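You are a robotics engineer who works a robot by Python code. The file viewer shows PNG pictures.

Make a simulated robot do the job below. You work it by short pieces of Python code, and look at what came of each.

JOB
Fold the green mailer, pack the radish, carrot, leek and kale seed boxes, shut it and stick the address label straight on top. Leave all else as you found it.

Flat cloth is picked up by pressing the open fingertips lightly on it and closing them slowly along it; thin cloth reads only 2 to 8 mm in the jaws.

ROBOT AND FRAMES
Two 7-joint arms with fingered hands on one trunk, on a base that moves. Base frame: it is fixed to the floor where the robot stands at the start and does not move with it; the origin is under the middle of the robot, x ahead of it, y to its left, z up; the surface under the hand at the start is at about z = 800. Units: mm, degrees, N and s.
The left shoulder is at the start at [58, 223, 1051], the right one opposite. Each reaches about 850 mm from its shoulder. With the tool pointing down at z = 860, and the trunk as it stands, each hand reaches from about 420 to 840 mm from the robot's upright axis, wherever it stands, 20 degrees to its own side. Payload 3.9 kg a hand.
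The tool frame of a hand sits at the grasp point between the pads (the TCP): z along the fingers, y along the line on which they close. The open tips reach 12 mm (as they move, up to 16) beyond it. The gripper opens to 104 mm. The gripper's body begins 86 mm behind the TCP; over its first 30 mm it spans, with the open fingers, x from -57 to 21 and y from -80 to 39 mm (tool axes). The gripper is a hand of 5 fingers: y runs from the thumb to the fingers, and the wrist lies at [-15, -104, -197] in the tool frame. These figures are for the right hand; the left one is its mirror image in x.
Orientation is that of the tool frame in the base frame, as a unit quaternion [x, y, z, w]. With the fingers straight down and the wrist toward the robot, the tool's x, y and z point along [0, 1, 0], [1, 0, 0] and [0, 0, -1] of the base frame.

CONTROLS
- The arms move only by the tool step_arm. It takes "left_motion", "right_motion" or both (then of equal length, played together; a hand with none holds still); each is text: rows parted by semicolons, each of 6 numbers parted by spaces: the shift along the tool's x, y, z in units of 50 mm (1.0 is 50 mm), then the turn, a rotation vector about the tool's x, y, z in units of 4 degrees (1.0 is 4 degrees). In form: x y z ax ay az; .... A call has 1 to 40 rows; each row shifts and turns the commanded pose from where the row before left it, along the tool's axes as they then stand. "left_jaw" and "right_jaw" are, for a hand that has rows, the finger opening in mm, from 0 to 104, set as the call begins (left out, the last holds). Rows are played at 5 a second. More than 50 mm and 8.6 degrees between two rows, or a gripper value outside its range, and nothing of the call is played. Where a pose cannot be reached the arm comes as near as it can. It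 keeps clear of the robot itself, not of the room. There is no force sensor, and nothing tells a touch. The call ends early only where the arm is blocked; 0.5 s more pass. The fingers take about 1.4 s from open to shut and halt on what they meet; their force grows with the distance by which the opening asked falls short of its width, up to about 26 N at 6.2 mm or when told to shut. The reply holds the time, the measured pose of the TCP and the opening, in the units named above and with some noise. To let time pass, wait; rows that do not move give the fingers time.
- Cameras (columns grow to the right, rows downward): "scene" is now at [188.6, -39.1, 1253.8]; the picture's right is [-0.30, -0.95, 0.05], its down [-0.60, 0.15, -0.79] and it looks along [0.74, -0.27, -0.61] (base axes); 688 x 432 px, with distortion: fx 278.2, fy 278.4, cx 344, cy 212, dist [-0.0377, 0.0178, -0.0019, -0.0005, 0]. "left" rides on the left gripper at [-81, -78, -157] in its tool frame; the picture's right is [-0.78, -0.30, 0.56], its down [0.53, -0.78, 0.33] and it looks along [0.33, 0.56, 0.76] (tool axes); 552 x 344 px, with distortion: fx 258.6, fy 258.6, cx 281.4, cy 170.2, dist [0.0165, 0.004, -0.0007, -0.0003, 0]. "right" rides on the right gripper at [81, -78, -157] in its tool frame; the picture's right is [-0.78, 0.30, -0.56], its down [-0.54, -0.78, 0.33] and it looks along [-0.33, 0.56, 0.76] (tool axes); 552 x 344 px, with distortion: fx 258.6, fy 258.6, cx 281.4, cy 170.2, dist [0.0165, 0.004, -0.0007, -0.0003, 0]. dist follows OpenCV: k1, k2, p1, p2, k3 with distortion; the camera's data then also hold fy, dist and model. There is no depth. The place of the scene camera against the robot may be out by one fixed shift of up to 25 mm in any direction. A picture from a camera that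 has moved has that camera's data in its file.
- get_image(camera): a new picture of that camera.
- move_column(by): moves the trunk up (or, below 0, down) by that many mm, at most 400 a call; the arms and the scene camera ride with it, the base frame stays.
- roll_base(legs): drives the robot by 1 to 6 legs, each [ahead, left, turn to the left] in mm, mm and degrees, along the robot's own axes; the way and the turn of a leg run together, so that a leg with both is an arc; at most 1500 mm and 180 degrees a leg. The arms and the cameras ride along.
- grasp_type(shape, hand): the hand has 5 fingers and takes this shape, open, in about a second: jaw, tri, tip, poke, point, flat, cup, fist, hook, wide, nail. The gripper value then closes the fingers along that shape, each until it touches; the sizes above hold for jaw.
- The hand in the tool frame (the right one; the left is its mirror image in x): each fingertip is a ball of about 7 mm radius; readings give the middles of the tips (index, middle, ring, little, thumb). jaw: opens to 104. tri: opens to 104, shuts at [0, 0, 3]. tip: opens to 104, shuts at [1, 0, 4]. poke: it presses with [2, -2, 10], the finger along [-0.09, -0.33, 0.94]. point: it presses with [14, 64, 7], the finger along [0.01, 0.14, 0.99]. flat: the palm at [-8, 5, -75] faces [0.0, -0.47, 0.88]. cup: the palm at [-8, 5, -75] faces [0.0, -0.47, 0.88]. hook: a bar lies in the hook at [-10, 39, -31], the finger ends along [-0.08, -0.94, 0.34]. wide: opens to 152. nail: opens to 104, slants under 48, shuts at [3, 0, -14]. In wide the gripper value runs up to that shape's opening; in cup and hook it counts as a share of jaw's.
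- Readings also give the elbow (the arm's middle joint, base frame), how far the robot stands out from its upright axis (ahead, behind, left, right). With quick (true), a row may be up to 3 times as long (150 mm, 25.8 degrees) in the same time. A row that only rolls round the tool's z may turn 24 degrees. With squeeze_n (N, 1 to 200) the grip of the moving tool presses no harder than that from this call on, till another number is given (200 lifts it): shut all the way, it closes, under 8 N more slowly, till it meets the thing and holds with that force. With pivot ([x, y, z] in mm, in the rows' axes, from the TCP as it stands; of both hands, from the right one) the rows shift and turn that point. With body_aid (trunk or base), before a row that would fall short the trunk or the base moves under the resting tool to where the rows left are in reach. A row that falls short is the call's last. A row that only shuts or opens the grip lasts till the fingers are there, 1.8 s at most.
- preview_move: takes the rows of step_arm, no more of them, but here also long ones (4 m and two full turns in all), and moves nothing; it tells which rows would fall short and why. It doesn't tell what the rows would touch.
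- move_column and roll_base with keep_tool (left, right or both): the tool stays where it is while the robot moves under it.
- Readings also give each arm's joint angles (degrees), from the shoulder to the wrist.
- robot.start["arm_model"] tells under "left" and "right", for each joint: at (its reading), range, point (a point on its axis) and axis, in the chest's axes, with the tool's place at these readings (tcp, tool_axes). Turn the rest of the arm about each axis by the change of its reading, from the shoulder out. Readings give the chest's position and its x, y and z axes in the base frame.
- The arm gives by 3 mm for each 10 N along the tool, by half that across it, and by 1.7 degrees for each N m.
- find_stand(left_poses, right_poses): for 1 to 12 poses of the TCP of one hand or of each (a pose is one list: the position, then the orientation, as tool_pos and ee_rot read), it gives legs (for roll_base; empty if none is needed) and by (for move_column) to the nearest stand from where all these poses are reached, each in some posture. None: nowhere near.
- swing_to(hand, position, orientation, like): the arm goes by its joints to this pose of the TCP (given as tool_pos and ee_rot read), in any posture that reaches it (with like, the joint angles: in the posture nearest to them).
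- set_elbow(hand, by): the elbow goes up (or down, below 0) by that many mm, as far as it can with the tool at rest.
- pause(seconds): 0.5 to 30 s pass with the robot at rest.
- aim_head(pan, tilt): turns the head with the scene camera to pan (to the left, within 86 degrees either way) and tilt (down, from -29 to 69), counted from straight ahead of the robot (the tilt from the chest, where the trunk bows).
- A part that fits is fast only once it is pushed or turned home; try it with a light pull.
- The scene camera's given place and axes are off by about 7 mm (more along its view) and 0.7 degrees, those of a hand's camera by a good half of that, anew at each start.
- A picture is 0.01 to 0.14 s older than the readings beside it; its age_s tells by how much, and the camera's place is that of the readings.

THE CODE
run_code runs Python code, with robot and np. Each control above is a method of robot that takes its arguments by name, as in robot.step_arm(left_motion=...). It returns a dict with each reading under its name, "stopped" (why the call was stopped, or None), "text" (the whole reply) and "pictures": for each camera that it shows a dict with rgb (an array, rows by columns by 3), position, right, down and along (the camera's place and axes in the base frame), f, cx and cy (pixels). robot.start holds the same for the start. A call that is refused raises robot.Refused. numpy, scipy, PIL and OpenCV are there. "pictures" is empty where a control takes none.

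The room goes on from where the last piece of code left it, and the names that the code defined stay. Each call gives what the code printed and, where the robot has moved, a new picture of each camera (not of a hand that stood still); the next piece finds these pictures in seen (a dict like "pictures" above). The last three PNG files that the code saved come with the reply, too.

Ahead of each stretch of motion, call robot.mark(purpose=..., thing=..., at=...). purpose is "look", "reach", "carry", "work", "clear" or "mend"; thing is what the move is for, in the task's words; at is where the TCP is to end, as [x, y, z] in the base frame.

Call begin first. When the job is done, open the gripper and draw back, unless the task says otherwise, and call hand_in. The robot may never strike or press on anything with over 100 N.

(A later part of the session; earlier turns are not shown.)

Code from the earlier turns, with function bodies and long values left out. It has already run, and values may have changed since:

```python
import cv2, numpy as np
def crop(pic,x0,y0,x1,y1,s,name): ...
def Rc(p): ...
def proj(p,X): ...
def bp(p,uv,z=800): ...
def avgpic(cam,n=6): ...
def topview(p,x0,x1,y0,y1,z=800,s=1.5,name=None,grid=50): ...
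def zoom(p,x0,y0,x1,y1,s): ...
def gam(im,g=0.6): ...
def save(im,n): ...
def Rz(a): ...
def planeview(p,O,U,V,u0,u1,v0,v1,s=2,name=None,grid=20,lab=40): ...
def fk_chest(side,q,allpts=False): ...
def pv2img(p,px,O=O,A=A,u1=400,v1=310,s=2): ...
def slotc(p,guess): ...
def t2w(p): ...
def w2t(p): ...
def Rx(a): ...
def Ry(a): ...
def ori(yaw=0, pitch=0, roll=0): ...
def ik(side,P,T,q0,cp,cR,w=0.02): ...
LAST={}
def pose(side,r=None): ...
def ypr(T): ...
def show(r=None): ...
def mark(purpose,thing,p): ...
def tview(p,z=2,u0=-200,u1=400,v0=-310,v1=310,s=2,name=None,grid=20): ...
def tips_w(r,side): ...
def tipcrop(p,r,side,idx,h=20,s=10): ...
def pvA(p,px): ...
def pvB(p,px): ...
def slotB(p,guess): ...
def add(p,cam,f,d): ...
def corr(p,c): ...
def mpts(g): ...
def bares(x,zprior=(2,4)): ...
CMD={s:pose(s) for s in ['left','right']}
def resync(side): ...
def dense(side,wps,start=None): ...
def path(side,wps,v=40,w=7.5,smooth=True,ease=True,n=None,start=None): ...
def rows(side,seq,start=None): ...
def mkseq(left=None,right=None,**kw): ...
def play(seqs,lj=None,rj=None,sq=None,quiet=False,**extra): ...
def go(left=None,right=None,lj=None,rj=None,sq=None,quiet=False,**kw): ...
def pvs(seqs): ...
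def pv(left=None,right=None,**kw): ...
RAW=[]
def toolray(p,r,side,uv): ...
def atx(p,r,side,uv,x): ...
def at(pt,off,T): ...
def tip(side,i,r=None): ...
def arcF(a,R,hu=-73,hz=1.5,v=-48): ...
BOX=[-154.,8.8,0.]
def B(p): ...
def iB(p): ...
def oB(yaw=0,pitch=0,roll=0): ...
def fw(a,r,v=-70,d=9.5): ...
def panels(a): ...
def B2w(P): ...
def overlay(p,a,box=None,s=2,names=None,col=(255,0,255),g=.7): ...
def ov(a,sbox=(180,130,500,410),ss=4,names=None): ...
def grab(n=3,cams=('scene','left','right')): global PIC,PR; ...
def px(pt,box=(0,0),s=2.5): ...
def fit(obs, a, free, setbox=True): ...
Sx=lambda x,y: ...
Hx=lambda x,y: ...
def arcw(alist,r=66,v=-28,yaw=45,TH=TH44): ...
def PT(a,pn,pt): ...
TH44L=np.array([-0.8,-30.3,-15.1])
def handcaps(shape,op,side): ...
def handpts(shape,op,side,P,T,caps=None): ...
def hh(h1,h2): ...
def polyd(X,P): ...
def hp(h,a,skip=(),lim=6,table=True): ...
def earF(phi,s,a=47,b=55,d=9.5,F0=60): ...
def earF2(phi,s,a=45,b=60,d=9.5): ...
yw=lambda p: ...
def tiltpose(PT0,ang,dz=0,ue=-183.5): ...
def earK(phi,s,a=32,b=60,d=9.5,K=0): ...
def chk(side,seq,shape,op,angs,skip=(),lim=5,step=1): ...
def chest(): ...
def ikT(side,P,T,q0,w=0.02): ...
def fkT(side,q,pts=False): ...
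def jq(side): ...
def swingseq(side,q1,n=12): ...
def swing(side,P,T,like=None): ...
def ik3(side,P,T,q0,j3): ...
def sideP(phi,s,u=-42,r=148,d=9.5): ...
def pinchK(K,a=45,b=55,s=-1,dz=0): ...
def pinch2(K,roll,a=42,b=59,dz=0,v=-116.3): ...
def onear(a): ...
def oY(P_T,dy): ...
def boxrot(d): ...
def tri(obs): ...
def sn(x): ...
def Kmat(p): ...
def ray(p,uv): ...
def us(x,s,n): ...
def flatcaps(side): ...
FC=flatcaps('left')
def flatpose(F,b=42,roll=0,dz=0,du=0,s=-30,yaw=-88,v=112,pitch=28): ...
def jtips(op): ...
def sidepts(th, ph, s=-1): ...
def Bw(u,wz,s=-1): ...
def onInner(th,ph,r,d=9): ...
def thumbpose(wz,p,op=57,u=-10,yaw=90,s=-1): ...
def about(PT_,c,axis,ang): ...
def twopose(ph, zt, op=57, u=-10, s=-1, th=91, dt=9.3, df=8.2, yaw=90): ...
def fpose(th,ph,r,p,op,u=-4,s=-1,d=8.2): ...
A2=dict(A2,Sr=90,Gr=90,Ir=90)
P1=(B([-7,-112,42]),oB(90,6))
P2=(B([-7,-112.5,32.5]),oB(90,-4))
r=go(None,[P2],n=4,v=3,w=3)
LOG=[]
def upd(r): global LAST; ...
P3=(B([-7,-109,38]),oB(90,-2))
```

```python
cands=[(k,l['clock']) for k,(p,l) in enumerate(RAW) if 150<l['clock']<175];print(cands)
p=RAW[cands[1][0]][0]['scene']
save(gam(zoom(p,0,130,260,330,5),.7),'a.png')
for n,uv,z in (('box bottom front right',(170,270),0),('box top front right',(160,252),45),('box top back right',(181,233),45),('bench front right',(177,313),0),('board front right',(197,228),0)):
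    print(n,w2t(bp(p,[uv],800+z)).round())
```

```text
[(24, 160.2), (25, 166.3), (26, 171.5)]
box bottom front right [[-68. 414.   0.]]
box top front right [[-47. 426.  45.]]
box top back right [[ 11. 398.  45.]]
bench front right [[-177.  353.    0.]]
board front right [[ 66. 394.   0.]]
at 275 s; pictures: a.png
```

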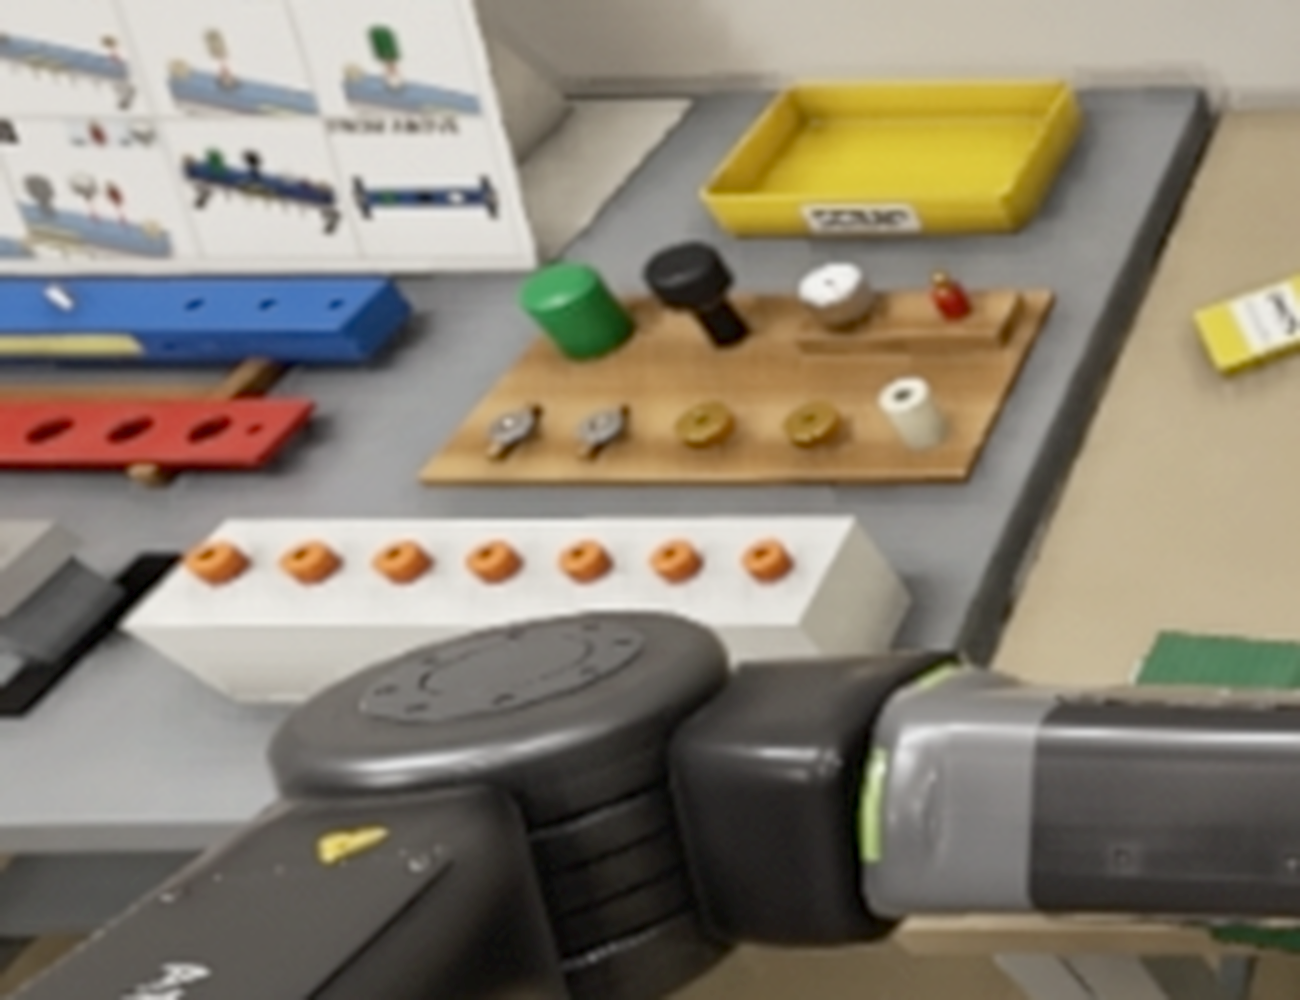

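```python
grab(1)
ov(A2)
print(A2, BOX)
show()
import inspect
```

```text
{'F': 89.5, 'eFl': 94.32220206429275, 'eFr': 91, 'eKl': 79.75456520604764, 'eKr': 91, 'Sr': 90, 'Gr': 90, 'Ir': 90, 'K': 87.37011788778635, 'L': 0, 'roll': 0} [-112.74923590195839, -23.172966049207627, -6.055954818954034]
left [-121.3   60.4   14. ] [-86.9  27.2 -10.8] flat 0.0 q [51, 40, -72, 80, 131, -54, -80] elb [-316.  415.  221.]
right [-130.9 -133.3   39.5] [84.  -2.1 -0.1] jaw 23.2 q [50, 45, -61, 103, 83, -64, -39] elb [-340. -447.  236.]
at 275 s; pictures: a.png, b.png, c.png
```

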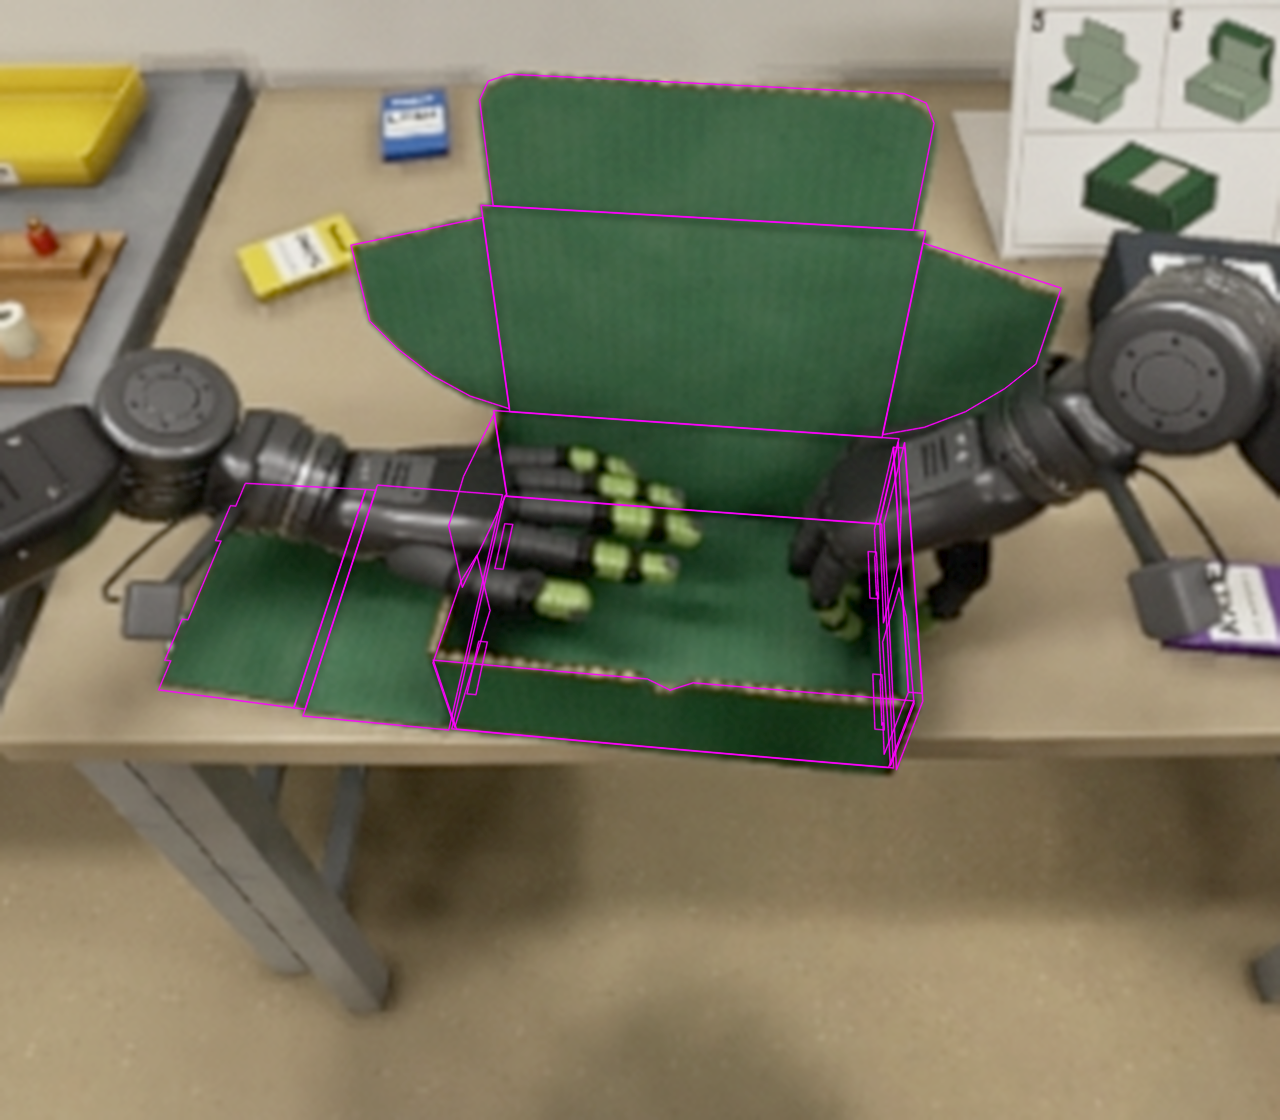

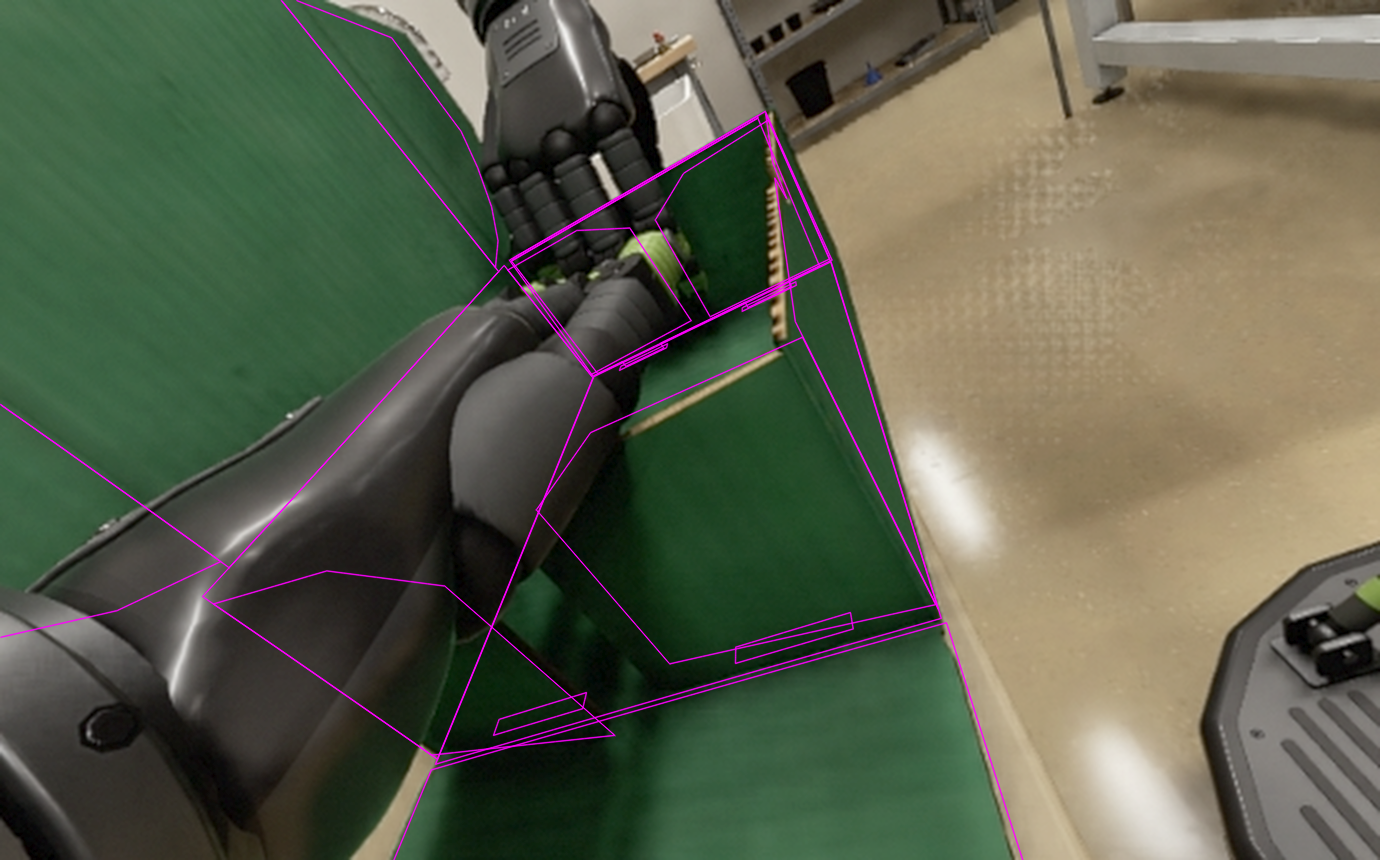

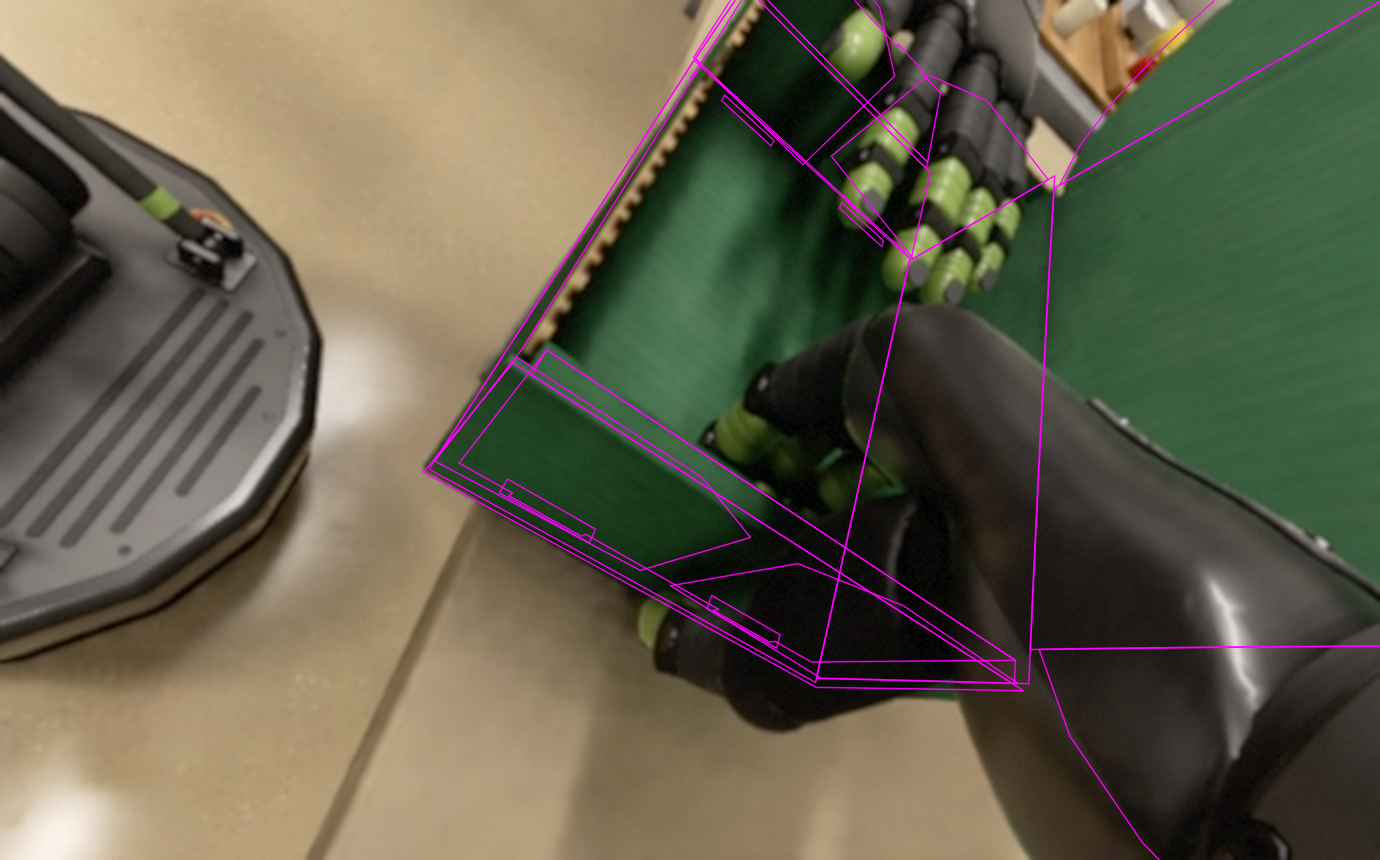

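```python
print(CMD['left'][0].round(1),ypr(CMD['left'][1]).round(1),iB(CMD['left'][0]).round(1))
print(CMD['right'][0].round(1),ypr(CMD['right'][1]).round(1),iB(CMD['right'][0]).round(1))
for c in handcaps('nail',44,'left'): print(c[0],c[1].round(0),c[2].round(0),c[3])
PL,TL=CMD['left']
Lw=[(PL+[0,6,28],TL),(B([-25,170,62]),oB(-78,29,-5)),(np.array([-160,255,66.]),ori(-50,32))]
Rw=[(B([-7,-110,75]),oB(90,0)),(B([-14,-106,108]),oB(82,0)),(B([-55,-62,118]),oB(30,2)),(B([-75,-32,100]),oB(0,4)),(B([-75.5,-30,50]),oB(0,4))]
sq_=mkseq(Lw,Rw)
pvs(sq_)
for i in range(len(sq_['left'])):
    hl=handpts('flat',0,'left',*sq_['left'][i],caps=FC);hr=handpts('jaw',30,'right',*sq_['right'][i])
    print(i,iB(sq_['left'][i][0]).round(0),iB(sq_['right'][i][0]).round(0),hh(hl,hr),hp(hl,A2,lim=4),hp(hr,A2,lim=4))
```

```text
[-123.8   61.4    9.8] [-86.4  27.5 -12. ] [-20.   82.9   9.8]
[-131.2 -130.8   38. ] [83.9 -2.   0. ] [  -7. -109.   38.]
wrist [  15. -104. -197.] [  15. -104. -197.] 50
flange [  15. -100. -192.] [  15.  -60. -138.] 33
palm [   3.  -45. -120.] [ -3.  22. -78.] 16
palm [  18.  -45. -120.] [ 18.  24. -78.] 17
palm [  35.  -45. -120.] [ 41.  20. -82.] 16
cam [ -84.  -83. -164.] [ -84.  -83. -164.] 24
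brk [ -81.  -82. -163.] [  -5.  -80. -165.] 8
cable [ -84. -100. -185.] [ -40. -125. -205.] 6
idx [ -5.  22. -76.] [ -1.  49. -42.] 9
idx [ -1.  49. -42.] [ -1.  41. -24.] 8
idxT [ -1.  41. -24.] [ -1.  29. -14.] 7
th [ -0. -35. -95.] [ -0. -52. -62.] 14
th [ -0. -52. -62.] [ -1. -53. -28.] 10
thT [ -1. -53. -28.] [ -1. -30. -15.] 8.5
mid [  9.  22. -76.] [  9.  38. -38.] 9
mid [  9.  38. -38.] [  9.  16. -33.] 8
mid [  9.  16. -33.] [  9.  -3. -47.] 7
ring [ 25.  22. -78.] [ 25.  38. -45.] 9
ring [ 25.  38. -45.] [ 25.  16. -40.] 8
ring [ 25.  16. -40.] [ 25.  -3. -54.] 7
lit [ 39.  22. -80.] [ 39.  38. -53.] 9
lit [ 39.  38. -53.] [ 39.  16. -48.] 8
lit [ 39.  16. -48.] [ 39.  -3. -62.] 7
16 rows: every row is in reach
left fingertips at the last pose, as now bent (base frame): [[565.0, 144.0, 934.0], [591.0, 141.0, 939.0], [608.0, 158.0, 939.0], [618.0, 191.0, 937.0], [524.0, 175.0, 937.0]]
right fingertips at the last pose, as now bent (base frame): [[450.0, -68.0, 847.0], [443.0, -84.0, 847.0], [436.0, -98.0, 850.0], [431.0, -113.0, 864.0], [412.0, -58.0, 845.0]]
0 [-20.  84.  19.] [  -7. -110.   55.] (54, 'midT', 'mid') {('thM', 'eFl'): -1, ('thP', 'eFl'): 1, ('palm', 'eKl'): -2} {('thT', 'Sr'): 4}
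1 [-21.  88.  37.] [  -8. -109.   88.] (63, 'midT', 'mid') {} {('thT', 'Sr'): 4, ('thT', 'Gr'): 4}
2 [-22. 106.  49.] [ -16. -105.  109.] (80, 'midT', 'idx') {} {}
3 [-22. 126.  55.] [ -22. -100.  112.] (94, 'midT', 'idx') {} {}
4 [-23. 147.  59.] [-28. -94. 114.] (110, 'midT', 'idx') {} {}
5 [-25. 168.  62.] [-33. -88. 116.] (127, 'midT', 'idx') {} {}
6 [-27. 184.  63.] [-39. -82. 117.] (141, 'midT', 'idx') {} {}
7 [-30. 198.  64.] [-45. -75. 118.] (155, 'midT', 'idx') {} {}
8 [-34. 212.  64.] [-50. -68. 118.] (166, 'idxT', 'idx') {} {}
9 [-39. 225.  65.] [-56. -61. 118.] (178, 'idxT', 'idx') {} {}
10 [-44. 237.  65.] [-62. -53. 117.] (188, 'idxT', 'idx') {} {}
11 [-51. 247.  66.] [-68. -44. 113.] (196, 'idxT', 'idx') {} {}
12 [-58. 257.  66.] [-73. -37. 108.] (204, 'idxT', 'idx') {} {}
13 [-65. 264.  66.] [-75. -32. 100.] (192, 'thT', 'cam') {} {}
14 [-72. 269.  66.] [-75. -30.  67.] (175, 'thT', 'cam') {} {}
15 [-76. 272.  66.] [-76. -30.  50.] (168, 'thT', 'cam') {} {}
at 275 s; pictures: scene
```

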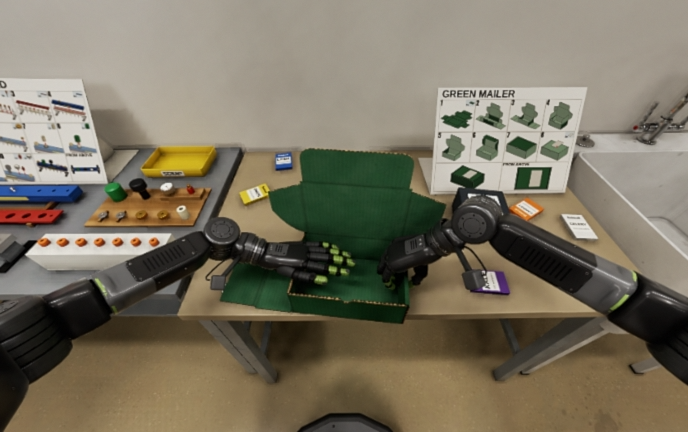

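```python
mark('reach','green mailer: front wall and left side panel',Rw[-1][0])
go(Lw,Rw,rj=30,v=32)
upd(robot.grasp_type(shape='nail',hand='left'))
grab(1);ov(A2);show()
```

```text
left [-160.9  254.8   67.3] [-50.3  32.7  -0. ] err [-0.9 -0.2  1.3] [-0.5 -0.4 -0.3] w 0.0 q [-7, 78, -25, 114, 165, -18, -109]
right [-190.4  -46.4   48.6] [-6.   3.8 -0. ] err [ 0.6 -1.3 -1.4] [-0.   0.2  0. ] w 29.1 q [39, 23, -74, 127, 3, -107, 80]
left [-160.9  254.9   67.4] [-50.3  32.7  -0. ] nail 94.6 q [-7, 78, -25, 114, 165, -18, -109] elb [-512.  537.  315.]
right [-190.3  -46.2   48.7] [-6.   3.8 -0. ] jaw 29.1 q [39, 23, -74, 127, 3, -107, 80] elb [-332. -338.  150.]
at 283 s; pictures: scene, right, left, a.png, b.png, c.png
```

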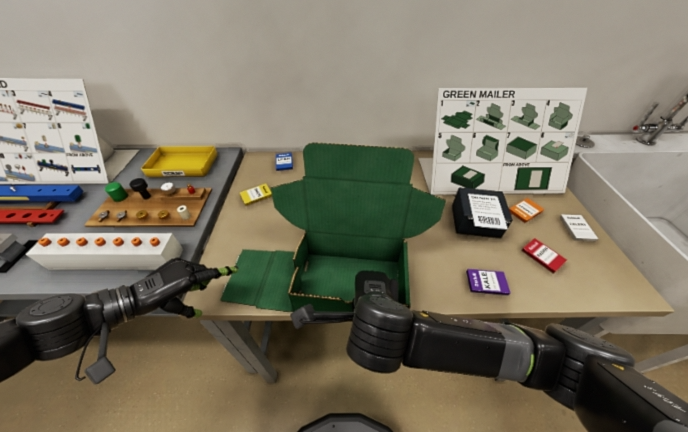

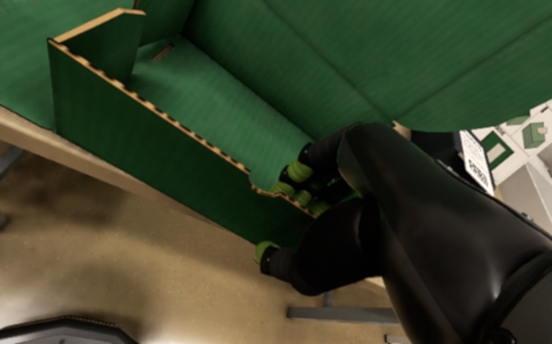

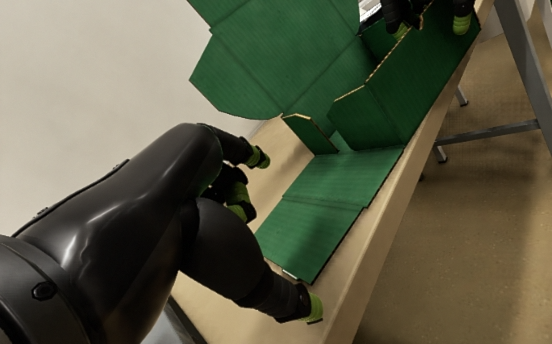

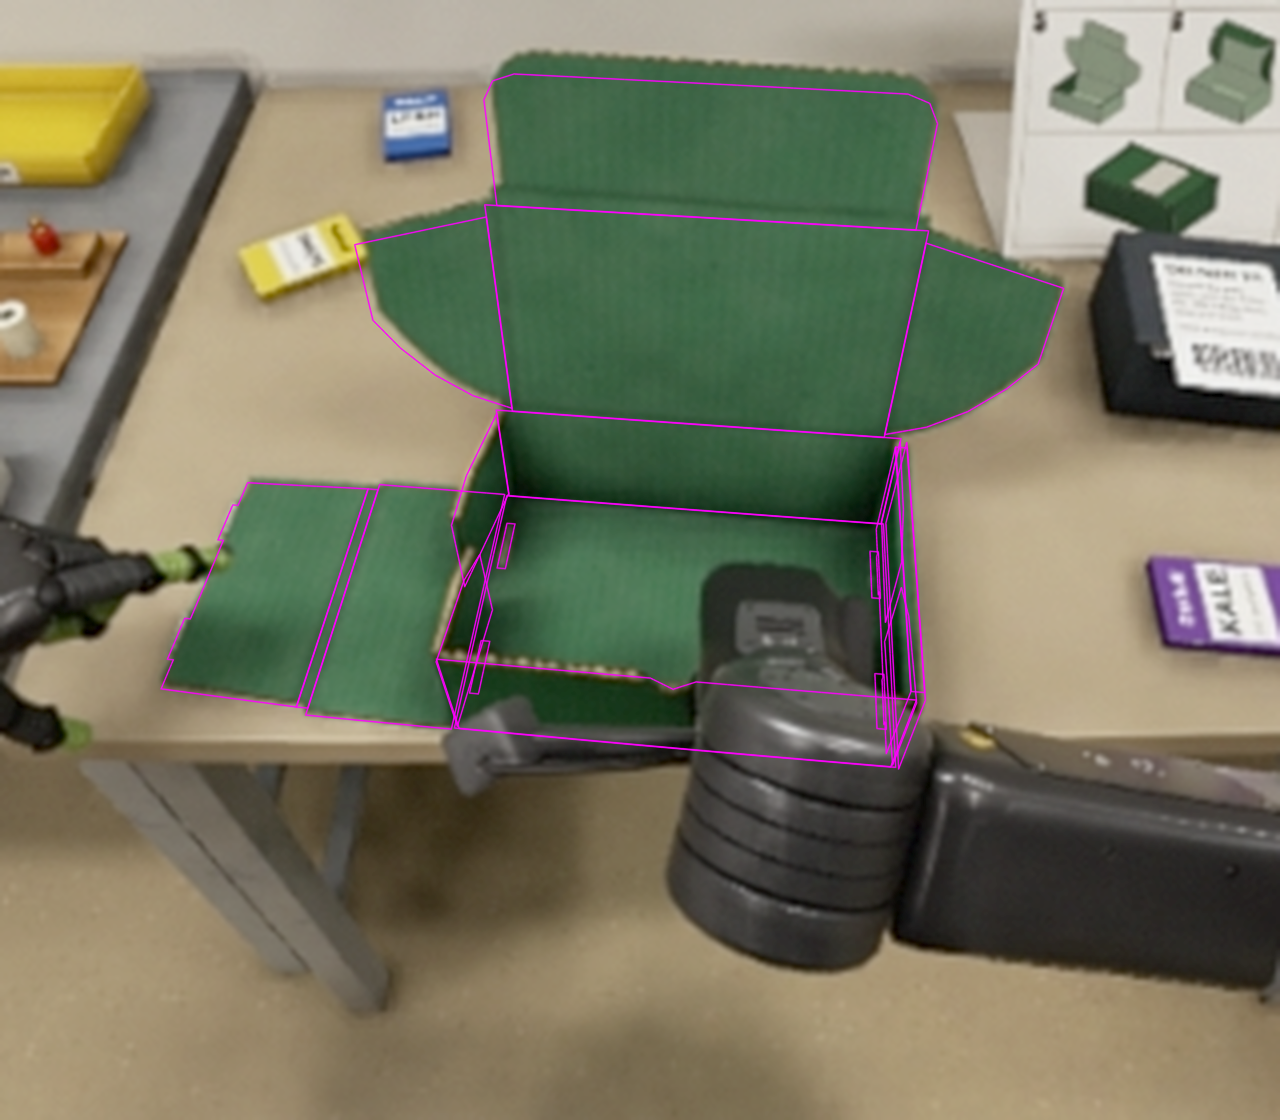

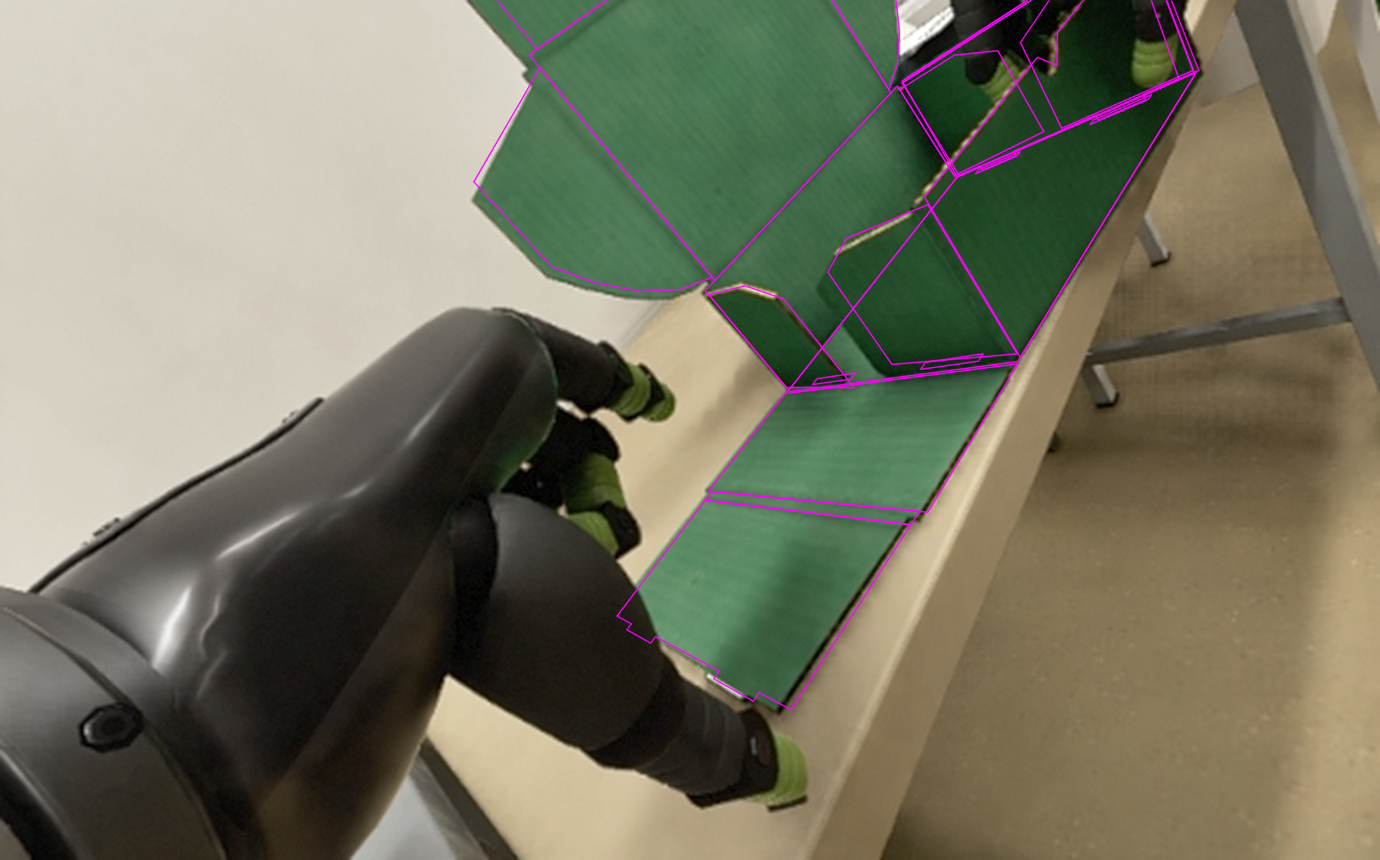

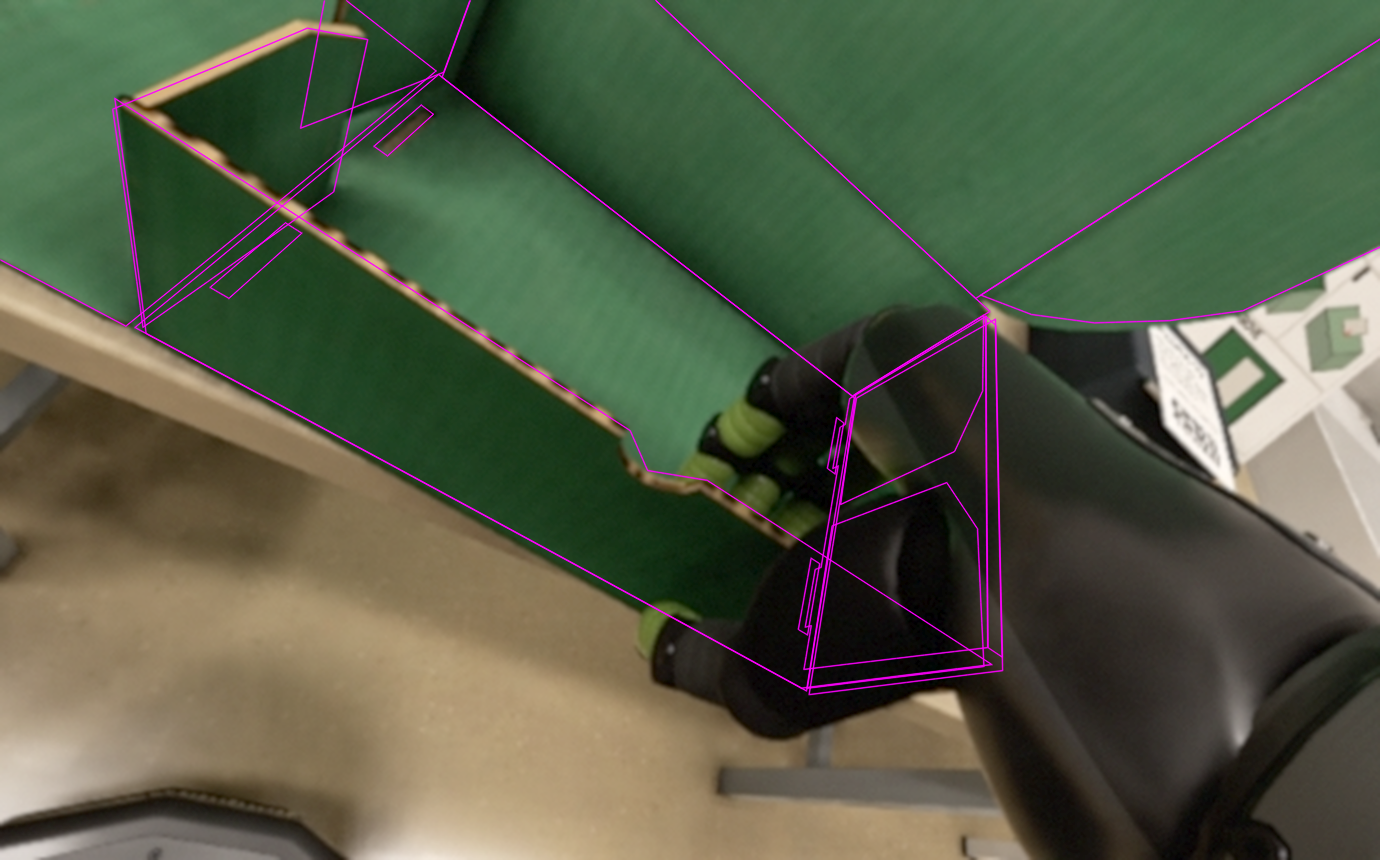

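```python
for uv in [(182,251),(170,271),(171,234),(165,251)]:
    print(uv,[w2t(bp(PIC['scene'],uv,800+z)).round(0) for z in (10,50,70)])
BOX0=list(BOX);PRb=iB(CMD['right'][0]);TRb=Rz(-BOX[2])@CMD['right'][1]
def boxpose(bx,tilt,Pb=None,Tb=None):
    Pb=PRb if Pb is None else Pb;Tb=TRb if Tb is None else Tb
    P,T=about((Pb,Tb),np.array([77.5,0,0.5]),[0,1,0],tilt)
    return np.array([bx[0],bx[1],0])+Rz(bx[2])@P,Rz(bx[2])@T
BOX1=[-97.,-23.,0.]
mixb=lambda t:[a+(b-a)*t for a,b in zip(BOX0,BOX1)]
Rw=[boxpose(mixb(0.1),3),boxpose(mixb(.55),7.5),boxpose(BOX1,11)]
print([ (w[0].round(1),ypr(w[1]).round(1)) for w in Rw])
BOX[:]=BOX1
hk=B([-54,119.5+152,12.5]);yw=-66;dv=Rz(yw)@[1,0,0]
pre=at(hk-42*dv+[0,0,1],TH44L,ori(yw,30));hook=at(hk,TH44L,ori(yw,30))
print(pre[0],hook[0])
pv([pre],Rw)
q=np.array(LAST['left_joint angles'])
for P,T in (pre,hook):
    for j3 in (-25,-45,-65):
        x,e=ik3('left',P,T,q,j3);print(x.round(0),round(e,1),(P+T@[15,-104,-197]).round(0))
at_=dict(A2,tilt=11,tu=77.5)
print(panels(at_)['Il'].round(0))
BOX[:]=BOX0
```

```text
(182, 251) [array([[-20., 401.,  10.]]), array([[-49., 372.,  50.]]), array([[-63., 358.,  70.]])]
(170, 271) [array([[-78., 407.,  10.]]), array([[-103.,  378.,   50.]]), array([[-116.,  364.,   70.]])]
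(171, 234) [array([[ 36., 452.,  10.]]), array([[  3., 420.,  50.]]), array([[-13., 404.,  70.]])]
(165, 251) [array([[-20., 445.,  10.]]), array([[-49., 413.,  50.]]), array([[-63., 397.,  70.]])]
[(array([-186.4,  -46.1,   57.9]), array([-5.5,  1. ,  0. ])), (array([-173.2,  -49.8,   69.5]), array([-2.7, -3.5, -0. ])), (array([-160.2,  -53. ,   78.3]), array([-0., -7., -0.]))]
[-153.60823974  256.32507704   15.5730164 ] [-136.52530073  217.95616782   14.5730164 ]
4 rows: every row is in reach
left fingertips at the last pose, as now bent (base frame): [[563.0, 159.0, 844.0], [564.0, 238.0, 854.0], [579.0, 246.0, 860.0], [590.0, 252.0, 865.0], [552.0, 261.0, 785.0]]
right fingertips at the last pose, as now bent (base frame): [[479.0, -84.0, 871.0], [474.0, -100.0, 871.0], [469.0, -116.0, 875.0], [468.0, -132.0, 888.0], [435.0, -76.0, 878.0]]
[  4.  62. -25.  96. 132. -46. -91.] 0.0 [-217.  435.  134.]
[  16.   69.  -45.   96.  148.  -39. -101.] 0.0 [-217.  435.  134.]
[  31.   73.  -65.   96.  160.  -37. -111.] 0.0 [-217.  435.  134.]
[  8.  55. -25.  97. 120. -45. -81.] 0.0 [-200.  396.  133.]
[ 19.  64. -45.  97. 137. -36. -92.] 0.0 [-200.  396.  133.]
[  34.   68.  -65.   97.  153.  -32. -103.] 0.0 [-200.  396.  133.]
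[[-71. 207. -27.]
 [-68. 286. -27.]
 [-51. 286. -23.]
 [-51. 289. -23.]
 [-25. 289. -18.]
 [-25. 286. -18.]
 [ 28. 286.  -8.]
 [ 28. 289.  -8.]
 [ 53. 289.  -3.]
 [ 53. 286.  -3.]
 [ 71. 286.   0.]
 [ 73. 207.   1.]]
at 285 s; pictures: scene
```

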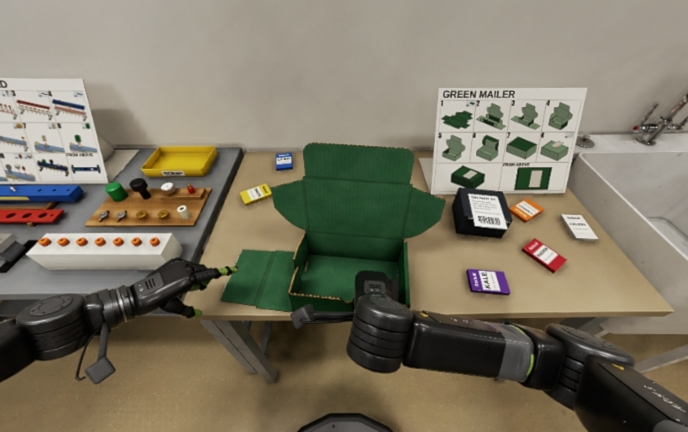

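```python
mark('reach','green mailer: left side panel',pre[0])
mid=(np.array([-157,256,44.]),ori(-59,31))
go([mid],[CMD['right']],lj=44,rj=0,sq=200,n=4,ease=False)
mark('work','green mailer: tip it to get under the left side panel',Rw[-1][0])
go([pre],Rw,v=12,w=3.5)
BOX[:]=BOX1
A2.update(K=84.5);At=dict(A2,tilt=-11,tu=77.5)
grab(1);ov(At);show()
```

```text
left [-157.9  257.1   45.3] [-59.1  31.4   0. ] err [-0.9  1.1  1.3] [-0.3 -0.2 -0.1] w 43.0 q [2, 72, -30, 104, 147, -32, -97]
right [-190.2  -46.2   48.8] [-6.   3.8 -0. ] err [ 0.8 -1.2 -1.2] [-0.   0.2  0. ] w 4.1 q [39, 23, -74, 127, 2, -107, 80]
left [-154.3  257.4   16.7] [-66.1  30.4   0.1] err [-0.7  1.1  1.1] [-0.3 -0.3 -0. ] w 44.1 q [8, 65, -32, 96, 139, -43, -96]
right [-159.1  -54.4   77.8] [ 0.1 -7.2  0.1] err [ 1.2 -1.4 -0.5] [0.1 0.2 0. ] w 0.0 q [45, 24, -62, 122, 24, -106, 68]
left [-154.3  257.4   16.7] [-66.1  30.4   0.1] nail 44.1 q [8, 65, -32, 96, 139, -43, -96] elb [-485.  512.  251.]
right [-159.1  -54.4   77.8] [ 0.1 -7.2  0.1] jaw 0.0 q [45, 24, -62, 122, 24, -106, 68] elb [-311. -342.  173.]
at 289 s; pictures: scene, right, left, a.png, b.png, c.png
```

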